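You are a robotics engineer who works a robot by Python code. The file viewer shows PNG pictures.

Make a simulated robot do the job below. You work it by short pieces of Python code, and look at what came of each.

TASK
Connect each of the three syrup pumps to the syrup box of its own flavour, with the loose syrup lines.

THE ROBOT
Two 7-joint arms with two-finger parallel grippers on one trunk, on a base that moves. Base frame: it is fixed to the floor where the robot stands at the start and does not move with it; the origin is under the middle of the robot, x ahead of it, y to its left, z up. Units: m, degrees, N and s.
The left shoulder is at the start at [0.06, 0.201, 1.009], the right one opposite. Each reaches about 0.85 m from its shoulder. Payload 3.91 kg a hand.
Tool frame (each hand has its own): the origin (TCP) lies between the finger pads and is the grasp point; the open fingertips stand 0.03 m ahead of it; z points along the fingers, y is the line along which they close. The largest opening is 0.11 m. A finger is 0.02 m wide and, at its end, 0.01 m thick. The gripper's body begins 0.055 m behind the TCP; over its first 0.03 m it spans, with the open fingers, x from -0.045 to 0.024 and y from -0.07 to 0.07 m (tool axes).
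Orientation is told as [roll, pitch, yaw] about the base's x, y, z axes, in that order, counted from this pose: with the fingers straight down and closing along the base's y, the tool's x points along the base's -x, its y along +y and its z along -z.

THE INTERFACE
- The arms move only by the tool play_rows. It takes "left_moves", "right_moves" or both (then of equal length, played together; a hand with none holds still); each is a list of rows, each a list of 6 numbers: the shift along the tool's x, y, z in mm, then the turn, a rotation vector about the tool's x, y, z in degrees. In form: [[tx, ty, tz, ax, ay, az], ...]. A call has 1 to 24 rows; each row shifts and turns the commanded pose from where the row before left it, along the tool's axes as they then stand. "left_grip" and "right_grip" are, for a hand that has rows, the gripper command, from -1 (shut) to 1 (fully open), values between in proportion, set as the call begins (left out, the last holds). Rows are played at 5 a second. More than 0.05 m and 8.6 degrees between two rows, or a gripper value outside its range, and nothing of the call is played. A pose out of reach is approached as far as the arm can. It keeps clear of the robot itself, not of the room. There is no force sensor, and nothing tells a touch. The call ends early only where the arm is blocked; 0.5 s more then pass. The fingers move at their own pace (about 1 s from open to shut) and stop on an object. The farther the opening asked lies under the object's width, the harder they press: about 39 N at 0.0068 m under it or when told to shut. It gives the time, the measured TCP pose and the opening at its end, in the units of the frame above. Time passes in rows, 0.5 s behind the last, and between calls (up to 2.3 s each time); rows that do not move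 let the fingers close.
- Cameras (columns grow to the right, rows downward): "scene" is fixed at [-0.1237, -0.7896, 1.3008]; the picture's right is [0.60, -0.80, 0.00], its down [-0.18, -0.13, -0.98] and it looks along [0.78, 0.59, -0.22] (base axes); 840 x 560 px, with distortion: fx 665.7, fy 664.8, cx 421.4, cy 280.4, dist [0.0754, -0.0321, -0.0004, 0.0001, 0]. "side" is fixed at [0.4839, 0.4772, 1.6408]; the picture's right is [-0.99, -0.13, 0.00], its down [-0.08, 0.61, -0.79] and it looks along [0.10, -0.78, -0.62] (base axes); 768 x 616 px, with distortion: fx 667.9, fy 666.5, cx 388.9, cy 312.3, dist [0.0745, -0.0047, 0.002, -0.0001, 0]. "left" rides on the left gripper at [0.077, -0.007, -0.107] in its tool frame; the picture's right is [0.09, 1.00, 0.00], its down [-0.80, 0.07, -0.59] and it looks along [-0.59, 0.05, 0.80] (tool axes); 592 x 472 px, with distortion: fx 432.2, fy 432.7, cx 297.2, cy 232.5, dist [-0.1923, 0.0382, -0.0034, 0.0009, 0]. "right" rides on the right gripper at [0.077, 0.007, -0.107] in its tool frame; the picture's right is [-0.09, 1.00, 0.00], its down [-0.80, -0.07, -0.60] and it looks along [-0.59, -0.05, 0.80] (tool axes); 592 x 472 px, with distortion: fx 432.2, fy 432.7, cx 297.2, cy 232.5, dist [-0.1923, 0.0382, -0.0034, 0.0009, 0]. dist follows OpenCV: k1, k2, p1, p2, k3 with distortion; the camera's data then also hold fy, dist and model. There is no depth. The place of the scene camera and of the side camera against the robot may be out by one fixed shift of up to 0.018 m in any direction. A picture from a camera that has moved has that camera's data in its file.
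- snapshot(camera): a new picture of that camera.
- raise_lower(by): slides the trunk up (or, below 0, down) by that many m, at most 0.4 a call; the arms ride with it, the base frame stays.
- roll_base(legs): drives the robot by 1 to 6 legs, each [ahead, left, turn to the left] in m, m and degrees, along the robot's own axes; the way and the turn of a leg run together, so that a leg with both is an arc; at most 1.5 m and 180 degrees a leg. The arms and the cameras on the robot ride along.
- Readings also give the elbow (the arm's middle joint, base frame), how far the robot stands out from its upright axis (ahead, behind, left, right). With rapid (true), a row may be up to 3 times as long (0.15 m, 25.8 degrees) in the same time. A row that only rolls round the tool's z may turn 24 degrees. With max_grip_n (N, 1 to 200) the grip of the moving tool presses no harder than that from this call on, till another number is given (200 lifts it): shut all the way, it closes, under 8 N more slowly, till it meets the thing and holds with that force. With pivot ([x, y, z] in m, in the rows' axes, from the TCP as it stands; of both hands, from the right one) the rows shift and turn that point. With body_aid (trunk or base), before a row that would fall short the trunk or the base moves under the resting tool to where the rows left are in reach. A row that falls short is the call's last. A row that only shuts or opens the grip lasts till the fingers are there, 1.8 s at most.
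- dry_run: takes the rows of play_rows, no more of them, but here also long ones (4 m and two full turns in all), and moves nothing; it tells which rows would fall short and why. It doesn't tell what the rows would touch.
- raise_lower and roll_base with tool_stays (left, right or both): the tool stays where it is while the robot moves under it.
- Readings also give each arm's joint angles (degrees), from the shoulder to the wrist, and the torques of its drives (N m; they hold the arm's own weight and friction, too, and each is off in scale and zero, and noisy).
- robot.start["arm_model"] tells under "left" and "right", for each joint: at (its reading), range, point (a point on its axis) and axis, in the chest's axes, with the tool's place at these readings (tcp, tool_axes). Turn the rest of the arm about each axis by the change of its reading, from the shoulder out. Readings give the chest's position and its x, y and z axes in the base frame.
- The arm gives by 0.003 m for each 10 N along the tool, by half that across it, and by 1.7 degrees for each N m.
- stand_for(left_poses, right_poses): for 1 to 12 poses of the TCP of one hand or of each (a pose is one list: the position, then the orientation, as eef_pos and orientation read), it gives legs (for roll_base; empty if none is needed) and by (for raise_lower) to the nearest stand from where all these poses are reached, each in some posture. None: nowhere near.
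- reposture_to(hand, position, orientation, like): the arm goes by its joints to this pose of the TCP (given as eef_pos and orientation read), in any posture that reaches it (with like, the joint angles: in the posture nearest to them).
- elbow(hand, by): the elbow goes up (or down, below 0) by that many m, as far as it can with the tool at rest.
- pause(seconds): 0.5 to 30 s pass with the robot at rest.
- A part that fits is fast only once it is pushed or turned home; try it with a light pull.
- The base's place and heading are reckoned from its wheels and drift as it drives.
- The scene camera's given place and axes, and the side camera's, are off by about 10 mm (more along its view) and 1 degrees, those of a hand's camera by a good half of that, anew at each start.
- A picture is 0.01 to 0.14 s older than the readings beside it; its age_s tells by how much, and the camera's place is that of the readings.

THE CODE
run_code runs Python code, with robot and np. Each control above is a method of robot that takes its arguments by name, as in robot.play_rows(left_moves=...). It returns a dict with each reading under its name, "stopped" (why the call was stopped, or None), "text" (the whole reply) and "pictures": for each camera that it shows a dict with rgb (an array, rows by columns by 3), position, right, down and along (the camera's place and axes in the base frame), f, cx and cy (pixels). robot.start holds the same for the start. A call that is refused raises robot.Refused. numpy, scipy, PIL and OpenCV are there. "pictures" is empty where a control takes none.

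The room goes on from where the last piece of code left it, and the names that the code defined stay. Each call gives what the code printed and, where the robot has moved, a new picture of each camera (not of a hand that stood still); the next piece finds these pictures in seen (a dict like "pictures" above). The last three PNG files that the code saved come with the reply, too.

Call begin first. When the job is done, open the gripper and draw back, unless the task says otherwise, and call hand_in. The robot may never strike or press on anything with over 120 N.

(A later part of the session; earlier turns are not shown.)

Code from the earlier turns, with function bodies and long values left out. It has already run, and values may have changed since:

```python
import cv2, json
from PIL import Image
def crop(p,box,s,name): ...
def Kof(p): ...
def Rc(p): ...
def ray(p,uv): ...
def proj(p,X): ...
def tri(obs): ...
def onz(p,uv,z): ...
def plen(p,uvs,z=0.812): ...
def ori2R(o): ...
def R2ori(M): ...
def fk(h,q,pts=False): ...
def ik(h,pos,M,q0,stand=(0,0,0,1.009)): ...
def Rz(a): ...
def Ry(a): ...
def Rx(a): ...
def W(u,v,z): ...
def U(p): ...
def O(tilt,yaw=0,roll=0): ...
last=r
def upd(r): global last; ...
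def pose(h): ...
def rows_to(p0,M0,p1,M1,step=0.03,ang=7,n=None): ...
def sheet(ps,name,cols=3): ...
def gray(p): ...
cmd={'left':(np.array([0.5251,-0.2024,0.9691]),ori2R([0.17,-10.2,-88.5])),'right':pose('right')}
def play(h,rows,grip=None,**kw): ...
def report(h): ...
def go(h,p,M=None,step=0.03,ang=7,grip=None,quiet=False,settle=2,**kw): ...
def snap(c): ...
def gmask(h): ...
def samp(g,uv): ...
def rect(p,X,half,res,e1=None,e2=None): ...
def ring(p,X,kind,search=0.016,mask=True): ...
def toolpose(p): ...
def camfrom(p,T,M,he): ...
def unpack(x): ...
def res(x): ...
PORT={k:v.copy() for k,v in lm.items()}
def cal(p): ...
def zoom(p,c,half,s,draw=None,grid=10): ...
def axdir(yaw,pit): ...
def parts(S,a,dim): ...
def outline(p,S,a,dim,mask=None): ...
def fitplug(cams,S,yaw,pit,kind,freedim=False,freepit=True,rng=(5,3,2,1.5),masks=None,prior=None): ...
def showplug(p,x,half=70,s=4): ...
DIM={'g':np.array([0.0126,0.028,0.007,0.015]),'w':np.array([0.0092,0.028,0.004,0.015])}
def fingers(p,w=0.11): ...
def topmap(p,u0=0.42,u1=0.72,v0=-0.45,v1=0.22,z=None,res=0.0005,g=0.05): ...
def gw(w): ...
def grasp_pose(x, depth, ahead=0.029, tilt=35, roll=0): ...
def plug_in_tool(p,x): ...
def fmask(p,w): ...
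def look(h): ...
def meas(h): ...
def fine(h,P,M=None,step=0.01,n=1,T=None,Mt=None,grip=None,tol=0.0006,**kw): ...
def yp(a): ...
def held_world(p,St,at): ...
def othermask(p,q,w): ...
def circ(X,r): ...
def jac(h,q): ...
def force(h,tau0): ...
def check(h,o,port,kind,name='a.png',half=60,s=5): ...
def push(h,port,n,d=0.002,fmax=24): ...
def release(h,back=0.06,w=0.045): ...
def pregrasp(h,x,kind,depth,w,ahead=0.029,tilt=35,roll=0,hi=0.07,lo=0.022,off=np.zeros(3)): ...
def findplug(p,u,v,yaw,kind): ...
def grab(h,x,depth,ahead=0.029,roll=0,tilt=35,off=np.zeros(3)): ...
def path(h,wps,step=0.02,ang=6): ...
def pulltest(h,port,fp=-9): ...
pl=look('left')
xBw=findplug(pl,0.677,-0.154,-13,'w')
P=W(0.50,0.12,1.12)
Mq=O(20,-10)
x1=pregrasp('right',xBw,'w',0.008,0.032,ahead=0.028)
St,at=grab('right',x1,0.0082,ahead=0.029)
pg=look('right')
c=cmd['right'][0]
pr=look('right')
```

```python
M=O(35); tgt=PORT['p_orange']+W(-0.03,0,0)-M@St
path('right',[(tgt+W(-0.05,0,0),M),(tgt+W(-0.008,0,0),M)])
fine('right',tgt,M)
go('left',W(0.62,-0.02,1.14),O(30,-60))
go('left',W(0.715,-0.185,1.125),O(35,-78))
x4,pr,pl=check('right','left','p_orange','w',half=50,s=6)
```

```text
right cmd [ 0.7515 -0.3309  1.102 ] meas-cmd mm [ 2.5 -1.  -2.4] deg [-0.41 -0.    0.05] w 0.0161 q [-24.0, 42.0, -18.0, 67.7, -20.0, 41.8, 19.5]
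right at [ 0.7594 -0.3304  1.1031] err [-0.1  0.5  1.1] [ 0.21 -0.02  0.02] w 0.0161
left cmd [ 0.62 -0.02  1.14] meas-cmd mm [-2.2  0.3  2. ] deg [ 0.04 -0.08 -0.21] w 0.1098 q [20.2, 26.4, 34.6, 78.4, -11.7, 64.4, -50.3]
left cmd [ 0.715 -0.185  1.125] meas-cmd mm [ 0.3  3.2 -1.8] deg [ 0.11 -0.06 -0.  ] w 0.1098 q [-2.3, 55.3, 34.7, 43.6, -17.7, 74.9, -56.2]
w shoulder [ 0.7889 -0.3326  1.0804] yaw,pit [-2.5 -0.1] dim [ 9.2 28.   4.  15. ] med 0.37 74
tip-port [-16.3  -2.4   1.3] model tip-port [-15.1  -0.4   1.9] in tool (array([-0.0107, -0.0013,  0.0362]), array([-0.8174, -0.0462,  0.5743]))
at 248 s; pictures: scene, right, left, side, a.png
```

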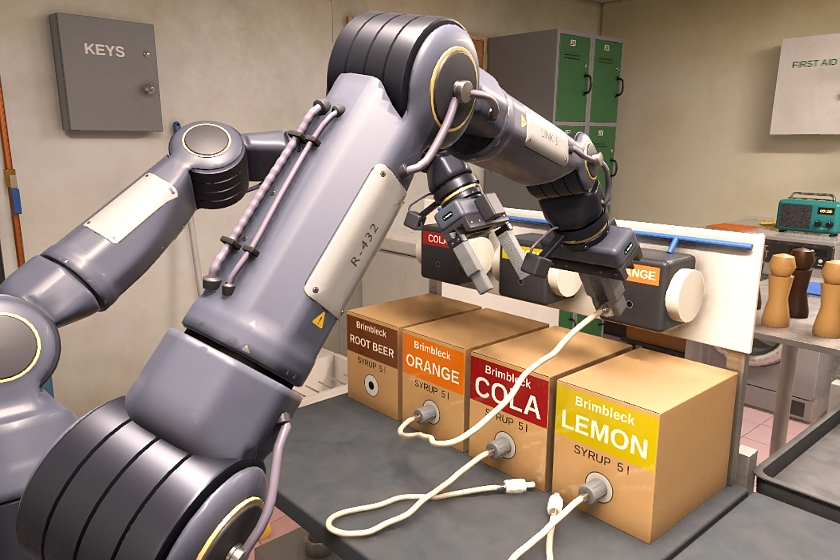

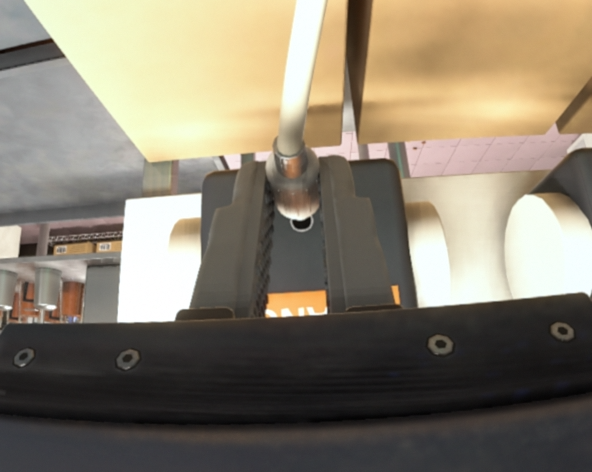

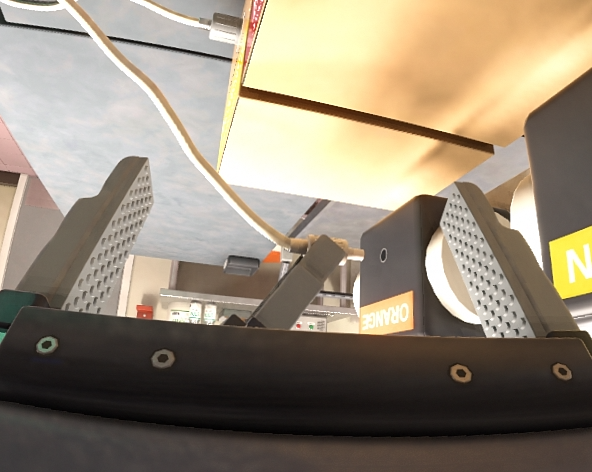

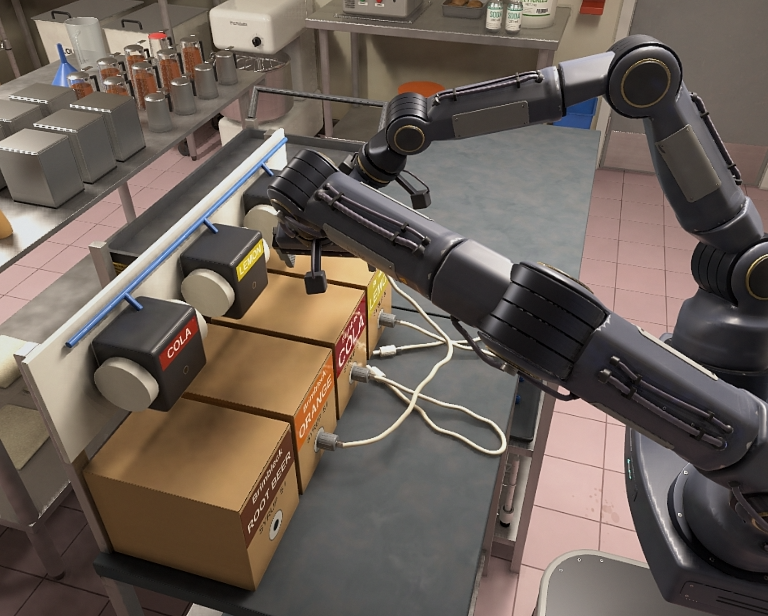

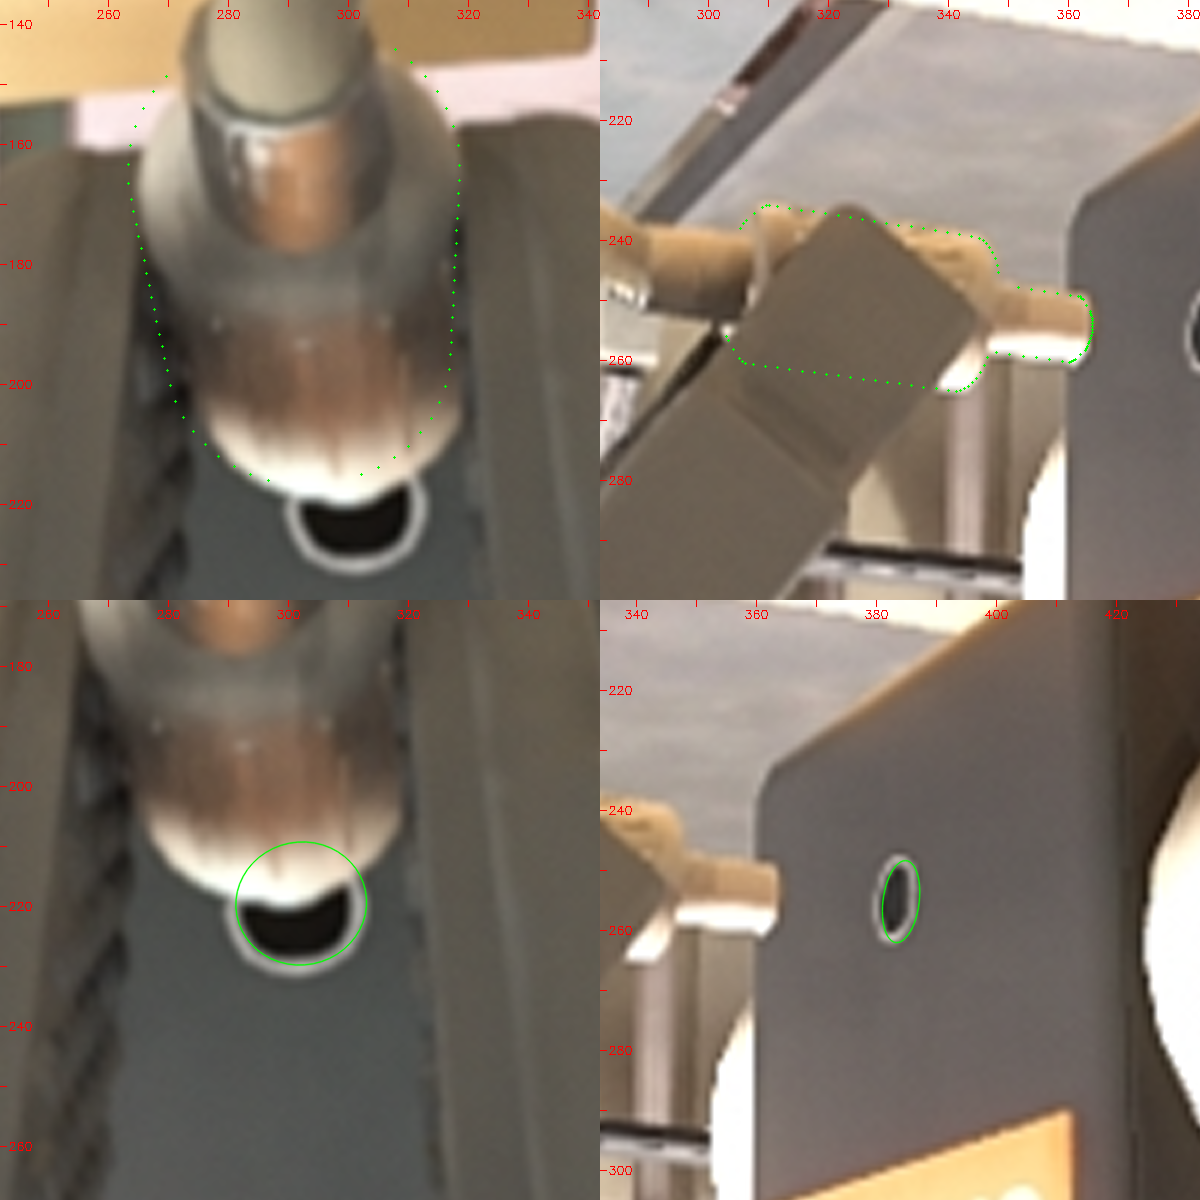

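```python
DIM['W']=DIM['w']
def ringpart(p,X,r0=0.005):
    # offset (dv,dz) of the visible part of a pump ring from X, in the port's plane
    G=cv2.GaussianBlur(gray(p),(0,0),0.5); best=None; th=np.linspace(0,2*np.pi,60,endpoint=False); C=np.cos(th)[:,None]*W(0,1,0)+np.sin(th)[:,None]*W(0,0,1)
    for a in np.arange(-0.002,0.0021,0.0002):
        for b in np.arange(-0.002,0.0021,0.0002):
            c=X+W(0,a,b); v=[samp(G,proj(p,c+C*r)) for r in (r0-0.001,r0,r0+0.001)]
            s=np.clip(np.minimum(v[1]-v[0],v[1]-v[2]),0,None).mean()
            if best is None or s>best[0]: best=(s,a,b)
    return np.array(best)*[1,1000,1000]
def checkw(h,o,port,name='a.png',half=45,s=6.5):
    ph=look(h); po=look(o)
    Sw,aw=held_world(ph,St,at)
    def prior(z):
        S,a=plug_in_tool(ph,z); return [(S[1]-0.0003)/0.0001,a[1]/0.002,(S[0]-St[0])/0.0005,(S[2]-St[2])/0.0005,(a[0]-at[0])/0.004]
    mh=np.zeros((472,592),np.uint8); mh[:205]=1
    x=fitplug([ph,po],Sw,*yp(aw),'W',masks=[mh,othermask(po,ph,ph['w'])],rng=(3,2,1.5),prior=prior)
    tip=x[:3]+0.015*axdir(x[3],x[4]); e=U(tip-PORT[port]); print('tip-port',(e*1000).round(1),'model tip-port',(U(Sw+0.015*aw-PORT[port])*1000).round(1),'in tool',plug_in_tool(ph,x))
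    print('ring seen (score,dv,dz): own',ringpart(ph,PORT[port]).round(1),'other',ringpart(po,PORT[port]).round(1))
    dr=[(circ(PORT[port],0.005),(0,255,0))]
    sheet([showplug(ph,x,half,s),showplug(po,x,half,s),zoom(ph,proj(ph,PORT[port])[0],half,s,dr),zoom(po,proj(po,PORT[port])[0],half,s,dr)],name,2)
    return x,ph,po
St[1]=0.0003
go('right',cmd['right'][0]+W(0.006,0,-0.0015),step=0.004)
x4,pr,pl=checkw('right','left','p_orange')
```

```text
right cmd [ 0.7632 -0.3298  1.1033] meas-cmd mm [ 0.7  0.4 -1.3] deg [-0.21 -0.12  0.09] w 0.0161 q [-23.1, 43.4, -17.1, 64.5, -19.0, 43.2, 18.7]
W shoulder [ 0.7938 -0.3291  1.079 ] yaw,pit [ 0.  -0.2] dim [ 9.2 28.   4.  15. ] med 0.32 86
tip-port [-11.4   1.8  -0.2] model tip-port [-10.9   1.8  -0.2] in tool (array([-0.0116,  0.0003,  0.036 ]), array([-0.8177,  0.    ,  0.5756]))
ring seen (score,dv,dz): own [35.8 -0.6 -0.4] other [18.4 -1.4 -0.8]
at 249 s; pictures: scene, right, side, a.png
```

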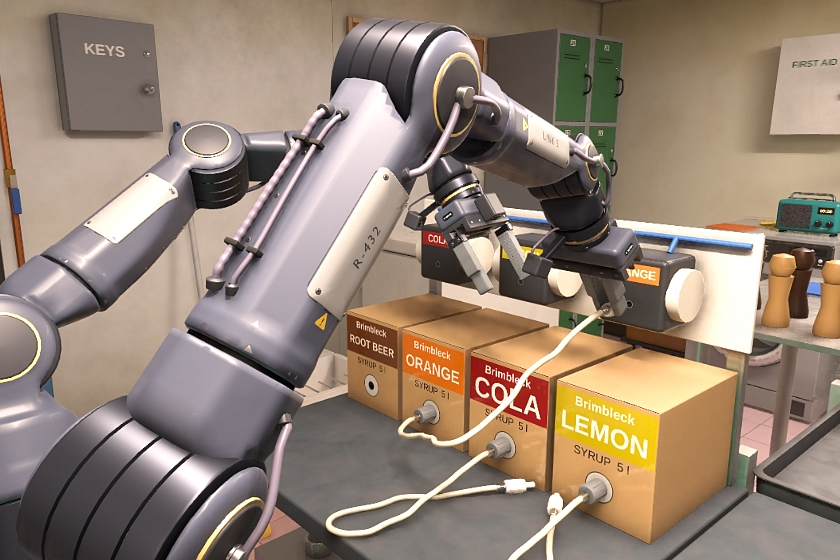

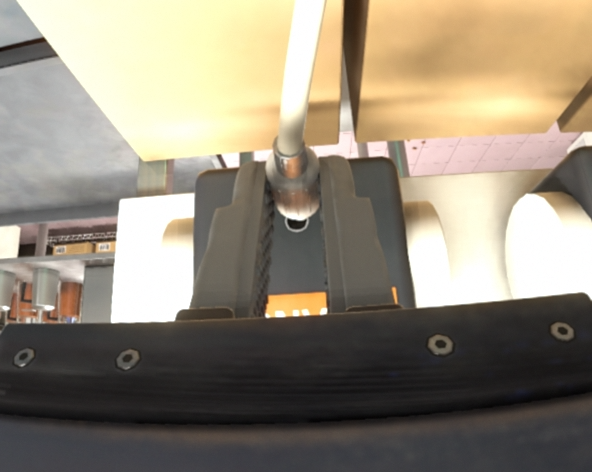

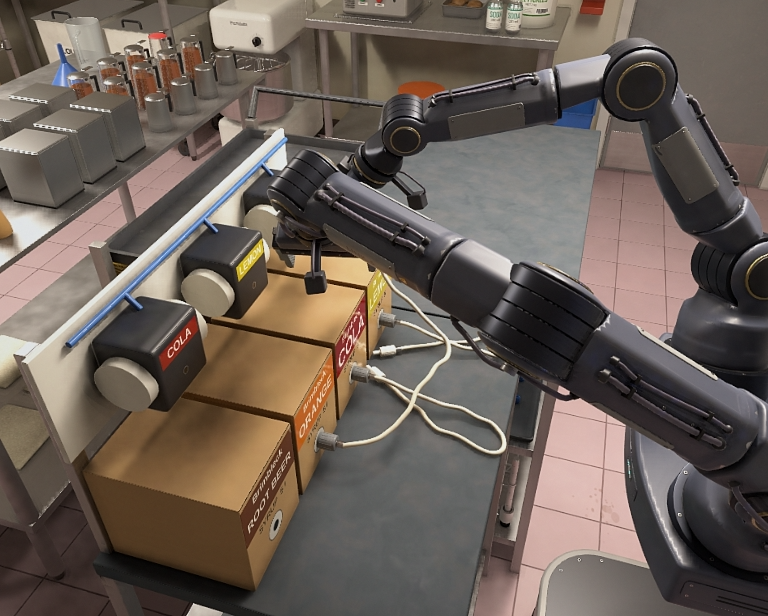

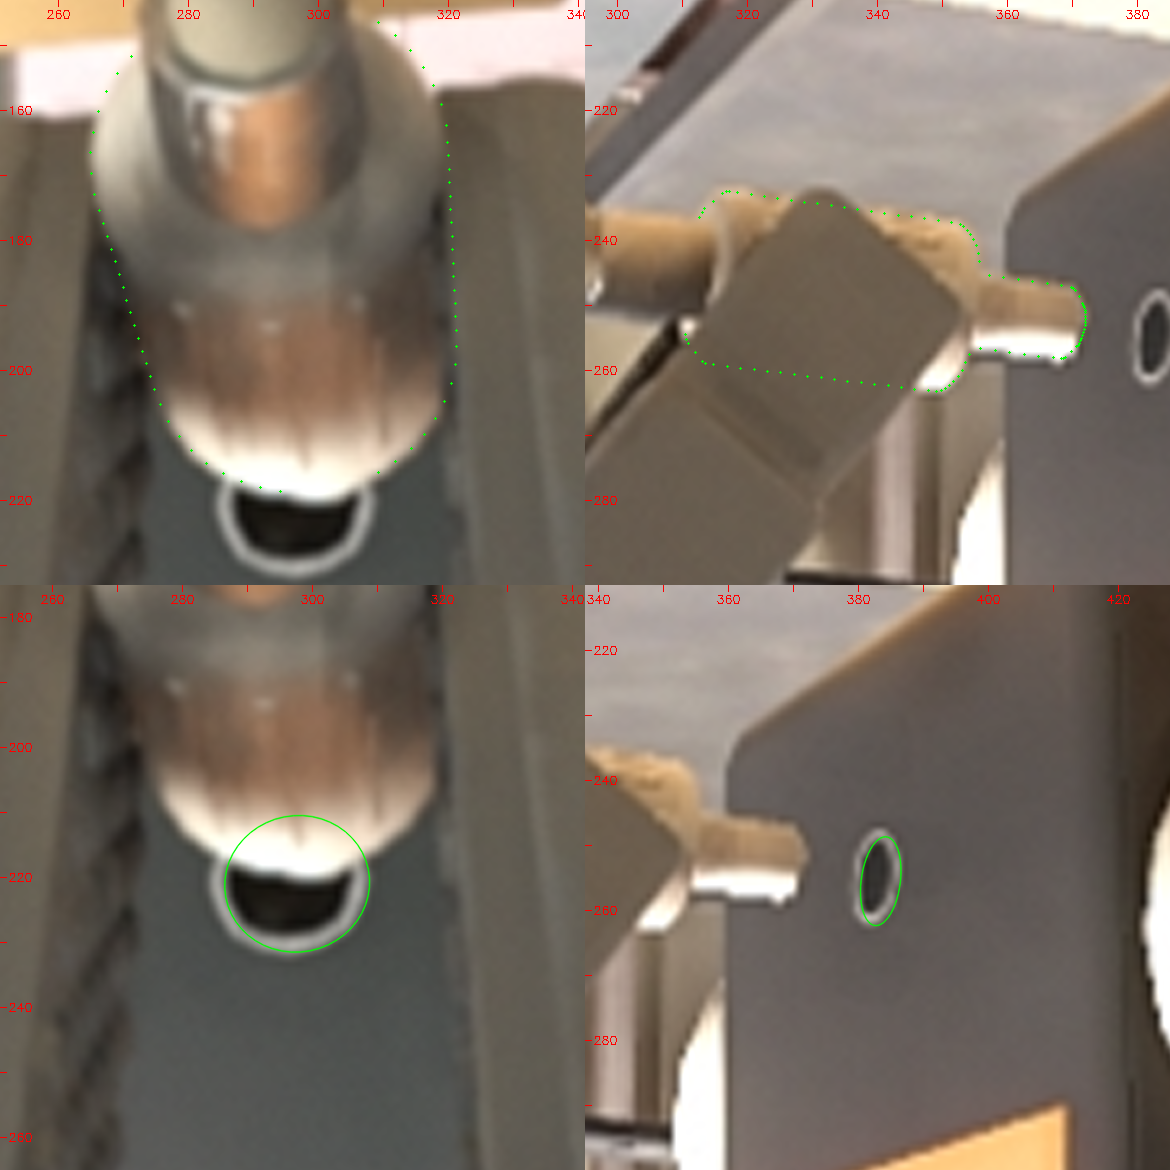

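```python
St=np.array([-0.0117,0.0001,0.0360])
def servo(h,port,gaps,gain=0.8):
    for g in gaps:
        p=look(h); Sw,aw=held_world(p,St,at); e=U(Sw+0.015*aw-PORT[port])*1000; rp=ringpart(p,PORT[port])
        if rp[0]>8: e[1:]-=rp[1:]
        print('err',e.round(1),'ring',rp.round(1))
        go(h,cmd[h][0]+W(-g-e[0]/1000,-gain*e[1]/1000,-gain*e[2]/1000),step=0.003,quiet=True)
servo('right','p_orange',[0.008,0.0055,0.003])
x4,pr,pl=checkw('right','left','p_orange')
```

```text
err [-11.3   2.2   0.3] ring [35.  -0.6 -0.4]
err [-7.1  1.   0.6] ring [22.9 -1.  -1.2]
err [-6.1  0.1 -0.2] ring [25.8 -0.6 -0.4]
W shoulder [ 0.8013 -0.3322  1.0786] yaw,pit [0.  0.2] dim [ 9.2 28.   4.  15. ] med 0.33 87
tip-port [-3.9 -1.3 -0.4] model tip-port [-3.2 -1.5 -1. ] in tool (array([-0.0114,  0.0003,  0.0353]), array([-0.8218,  0.    ,  0.5698]))
ring seen (score,dv,dz): own [22.8  0.  -0.6] other [12.8 -1.4 -0.8]
at 252 s; pictures: scene, right, side, a.png
```

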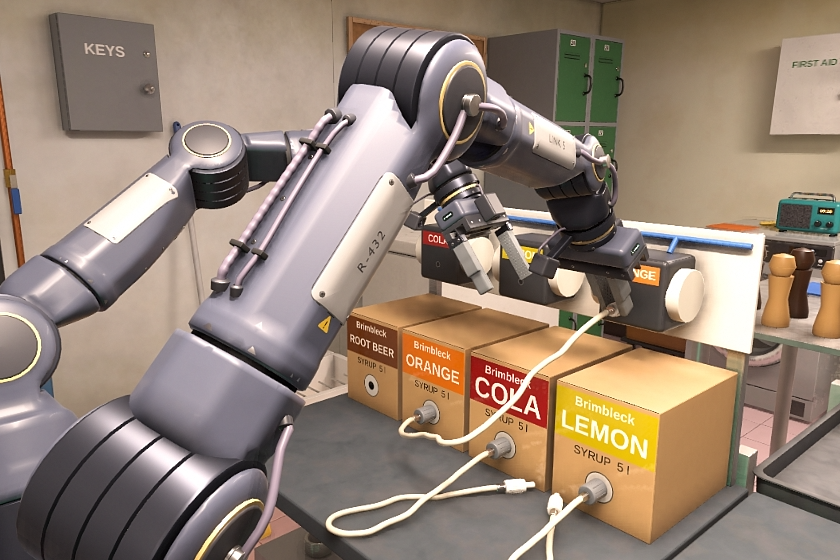

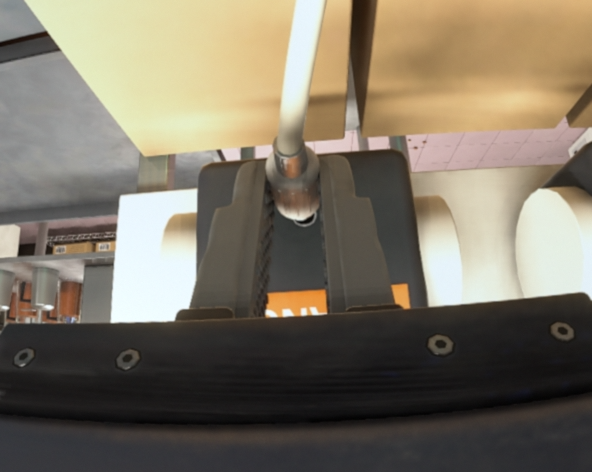

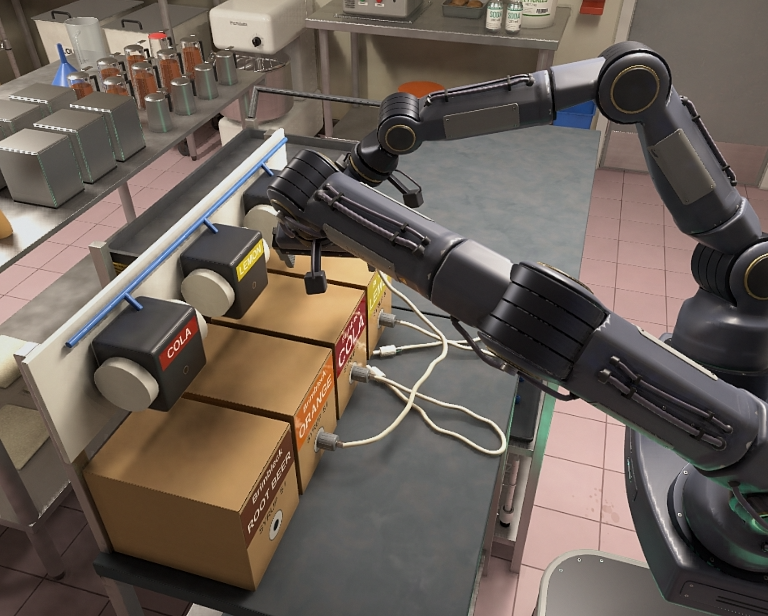

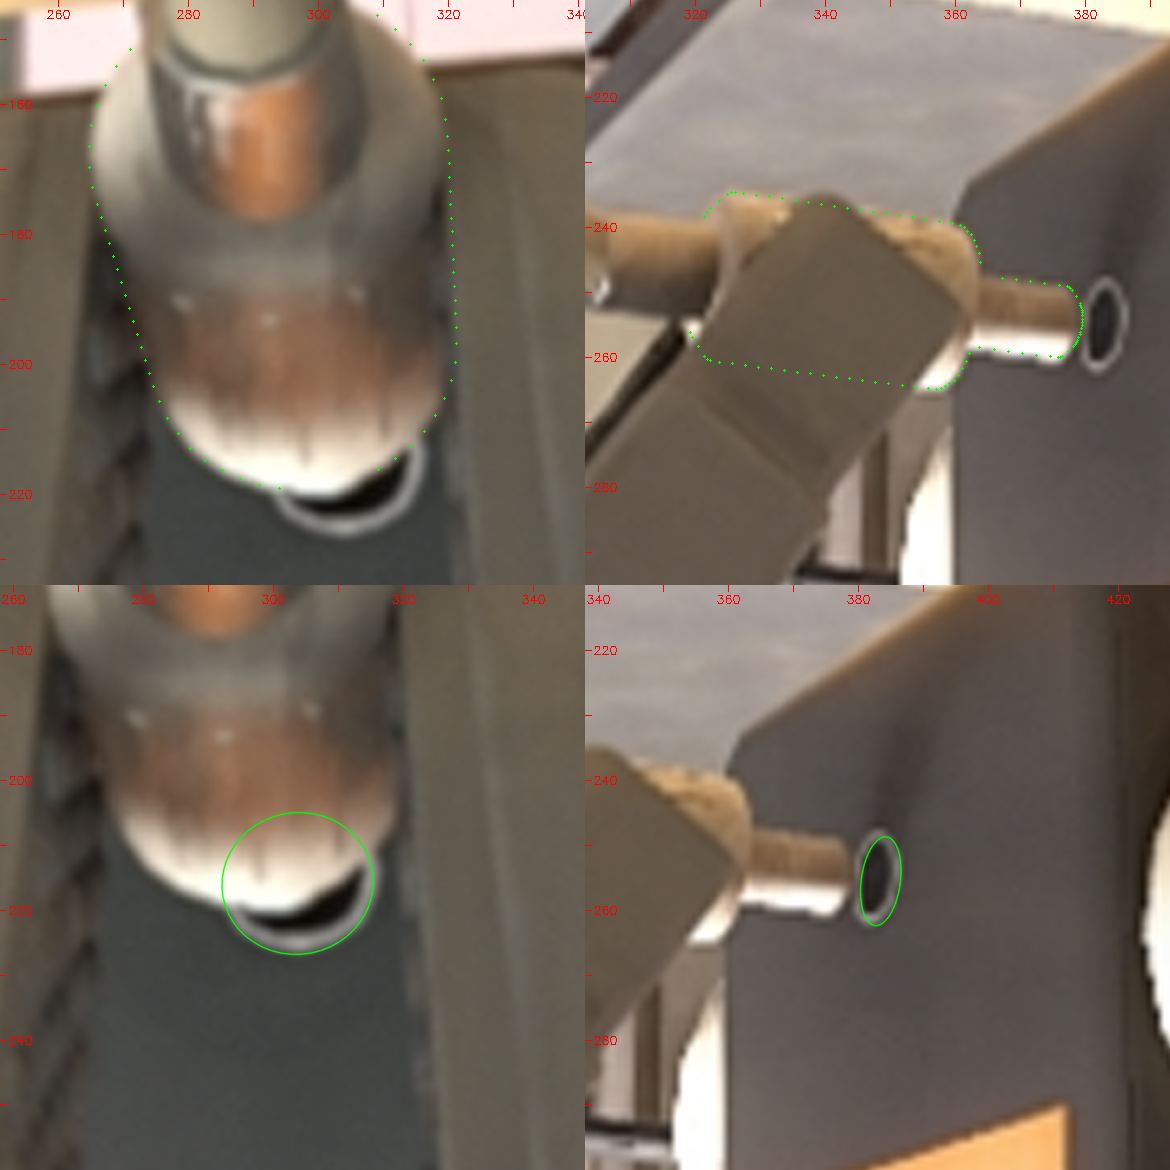

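```python
go('right',cmd['right'][0]+W(0.001,0.0010,0),step=0.003,quiet=True)
servo('right','p_orange',[0.0012],gain=0.5)
tau0=np.array(last['right_joint torques'])
push('right','p_orange',4,0.0015,fmax=9)
x4,pr,pl=checkw('right','left','p_orange')
```

```text
err [-1.7  0.1 -0.3] ring [16.   0.2 -0.4]
cmd u 0.7742 shoulder-port [-13.8  -0.2   0.7] F [ 1.4  0.  -0. ]
cmd u 0.7757 shoulder-port [-13.3  -1.3  -0.1] F [-0.5 -0.3  0. ]
cmd u 0.7772 shoulder-port [-12.4  -0.7  -0.8] F [ 3.3 -0.9  0.3]
cmd u 0.7787 shoulder-port [-12.    0.4   0.1] F [ 1.8 -2.1  2.8]
W shoulder [ 0.8079 -0.3305  1.0791] yaw,pit [0.2 0.9] dim [ 9.2 28.   4.  15. ] med 0.29 64
tip-port [2.7 0.5 0.2] model tip-port [ 4.   0.2 -0.6] in tool (array([-0.0109,  0.0003,  0.0349]), array([-0.8316,  0.    ,  0.5553]))
ring seen (score,dv,dz): own [ 5.5 -2.  -1.8] other [ 3.4  0.  -2. ]
at 255 s; pictures: scene, right, side, a.png
```

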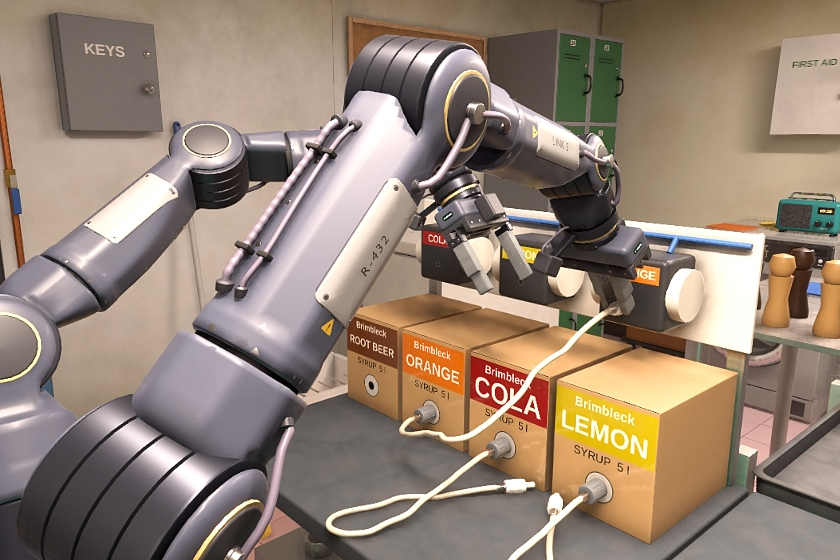

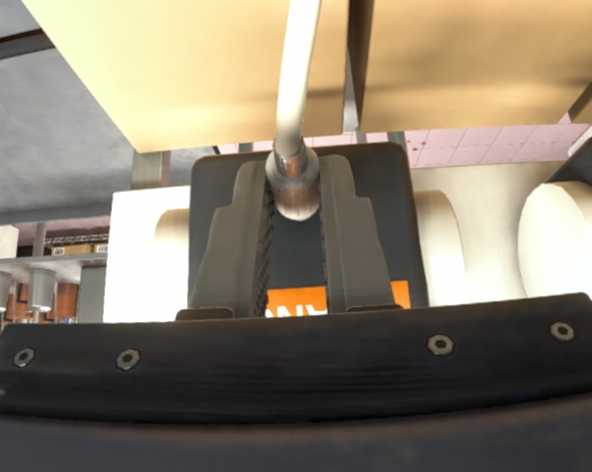

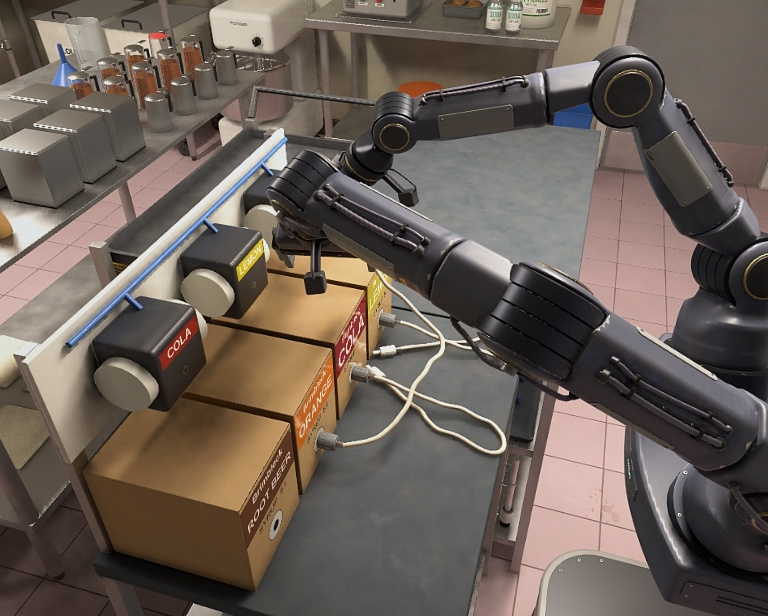

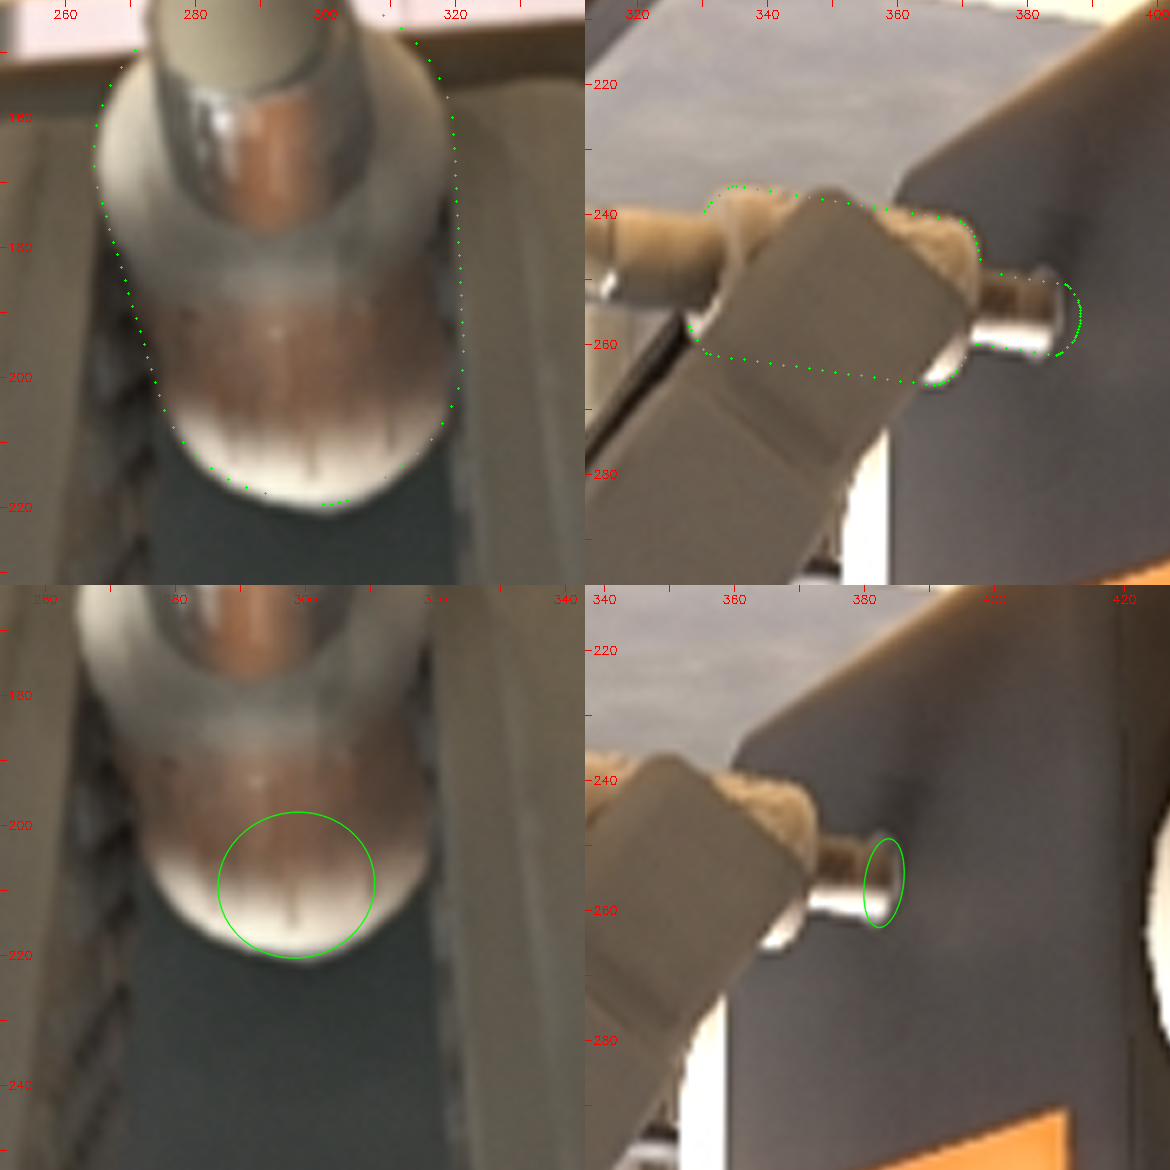

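```python
push('right','p_orange',13,0.002,fmax=26)
x4,pr,pl=checkw('right','left','p_orange')
```

```text
cmd u 0.7807 shoulder-port [-9.1 -0.3 -0.3] F [ 4.8 -0.4  1. ]
cmd u 0.7827 shoulder-port [-7.6  0.  -0.2] F [ 2.8 -0.9  2.8]
cmd u 0.7847 shoulder-port [-6.7 -0.3 -0.3] F [ 6.2 -0.9  1.2]
cmd u 0.7867 shoulder-port [-4.6 -0.  -0.4] F [10.5 -0.4  1.4]
cmd u 0.7887 shoulder-port [-4.7 -0.2 -0.8] F [13.7  0.6  1.6]
cmd u 0.7907 shoulder-port [-3.4 -0.6 -0.7] F [17.4  1.1  1.5]
cmd u 0.7927 shoulder-port [-0.1 -1.1 -0.7] F [10.7  0.7  1.9]
cmd u 0.7947 shoulder-port [-0.  -1.2 -0.7] F [17.5  0.1  1.4]
cmd u 0.7967 shoulder-port [-0.1 -1.2 -0.7] F [22.   1.2  0.2]
cmd u 0.7987 shoulder-port [ 0.1 -1.2 -0.6] F [28.1 -0.3  0.4]
W shoulder [ 0.8204 -0.3313  1.0789] yaw,pit [-0.1 -1.4] dim [ 9.2 28.   4.  15. ] med 0.24 49
tip-port [15.2 -0.5 -0.6] model tip-port [15.4 -0.7 -0.9] in tool (array([-0.0117,  0.0003,  0.0357]), array([-0.8189, -0.    ,  0.5739]))
ring seen (score,dv,dz): own [2.8 2.  1.6] other [ 2.2  2.  -2. ]
at 263 s; pictures: scene, right, side, a.png
```

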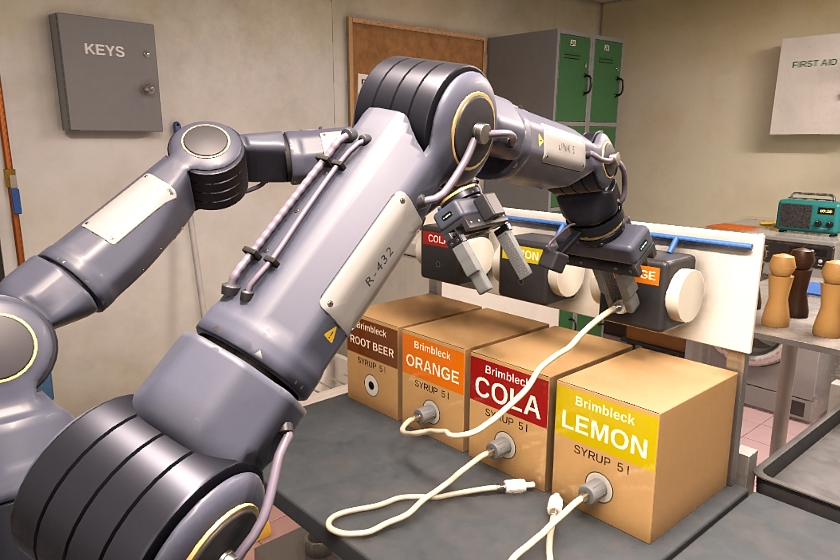

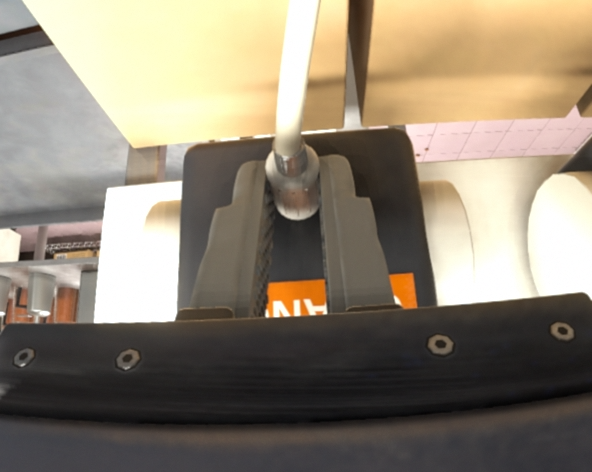

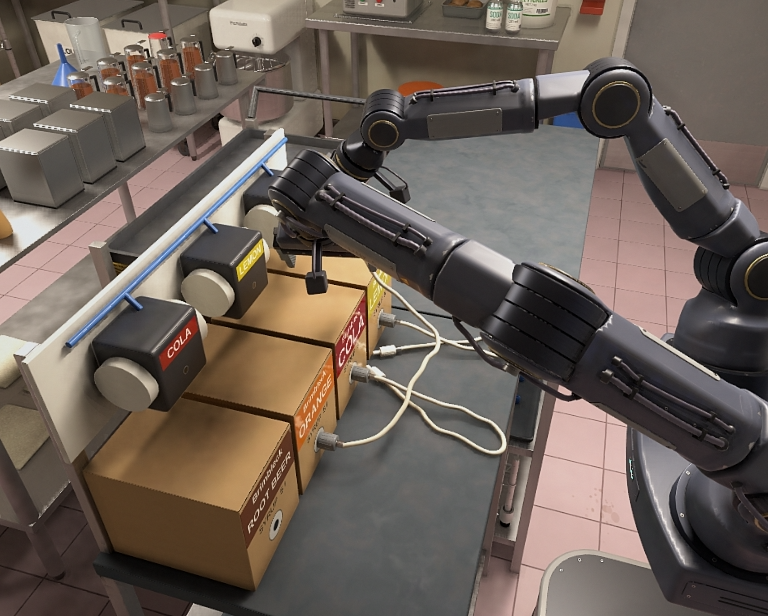

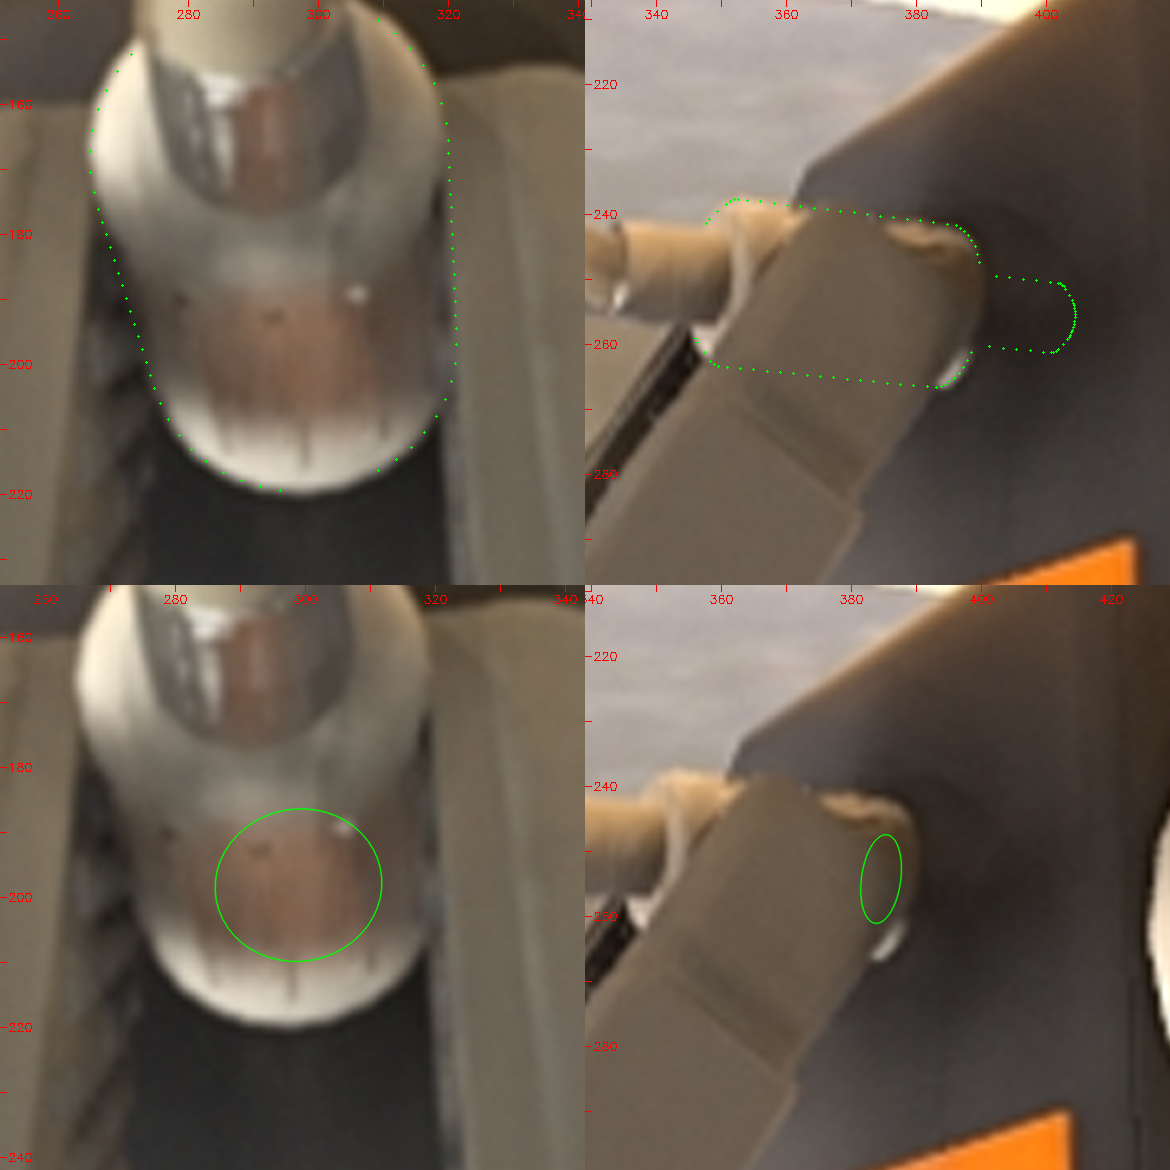

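```python
pulltest('right','p_orange',-6)
push('right','p_orange',1,0.003)
release('right',w=0.04)
pl=look('left'); Image.fromarray(zoom(pl,(370,255),50,6)).save('b.png')
go('left',W(0.58,-0.05,1.14),O(20,-40))
go('right',W(0.58,-0.42,1.14),O(15,0),grip=1)
go('left',W(0.44,-0.10,1.06),O(0,0))
go('right',W(0.44,-0.42,1.06),O(0,0))
pl=look('left'); pr=look('right')
sheet([topmap(pl,0.36,0.72,-0.5,0.2),topmap(pr,0.36,0.72,-0.5,0.2)],'a.png',1)
```

```text
cmd u 0.7967 shoulder-port [ 0.1 -1.2 -0.7] F [24.7  0.2  0.5]
cmd u 0.7947 shoulder-port [ 0.1 -1.2 -0.7] F [17.2 -0.9  1.6]
cmd u 0.7927 shoulder-port [ 0.  -1.1 -0.6] F [ 9.5 -0.8  2. ]
cmd u 0.7907 shoulder-port [-0.  -1.1 -0.7] F [ 3.7 -1.1  1.5]
cmd u 0.7887 shoulder-port [-0.  -1.2 -0.6] F [-2.5 -1.5  4.2]
cmd u 0.7867 shoulder-port [-0.1 -1.2 -0.7] F [-7.8 -2.4  4.1]
cmd u 0.7897 shoulder-port [-0.1 -1.3 -0.6] F [ 5.5 -2.7  3.5]
right cmd [ 0.7553 -0.3319  1.1521] meas-cmd mm [ 1.5  2.6 -1.9] deg [-0.53  0.18 -0.43] w 0.0402 q [-24.8, 40.9, -17.0, 60.1, -19.0, 50.6, 18.0]
left cmd [ 0.58 -0.05  1.14] meas-cmd mm [-0.4  1.4 -0.3] deg [0.06 0.21 0.01] w 0.1098 q [5.2, 19.8, 25.0, 87.3, -21.3, 63.5, -18.0]
right cmd [ 0.58 -0.42  1.14] meas-cmd mm [ 0.8 -0.9 -1.2] deg [-0.19 -0.3   0.09] w 0.1102 q [-23.5, 16.7, -17.6, 87.6, -18.4, 64.1, 11.4]
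left cmd [ 0.44 -0.1   1.06] meas-cmd mm [-1.7  1.1  1.5] deg [0.3  0.1  0.24] w 0.1098 q [-12.2, 17.2, 18.7, 109.4, -24.9, 67.1, 42.4]
right cmd [ 0.44 -0.42  1.06] meas-cmd mm [ 0.  -2.5 -1.3] deg [-0.2  -0.1  -0.26] w 0.1102 q [-24.5, 6.2, -17.9, 113.6, -20.4, 64.2, 17.1]
at 278 s; pictures: scene, right, left, side, b.png, a.png
```

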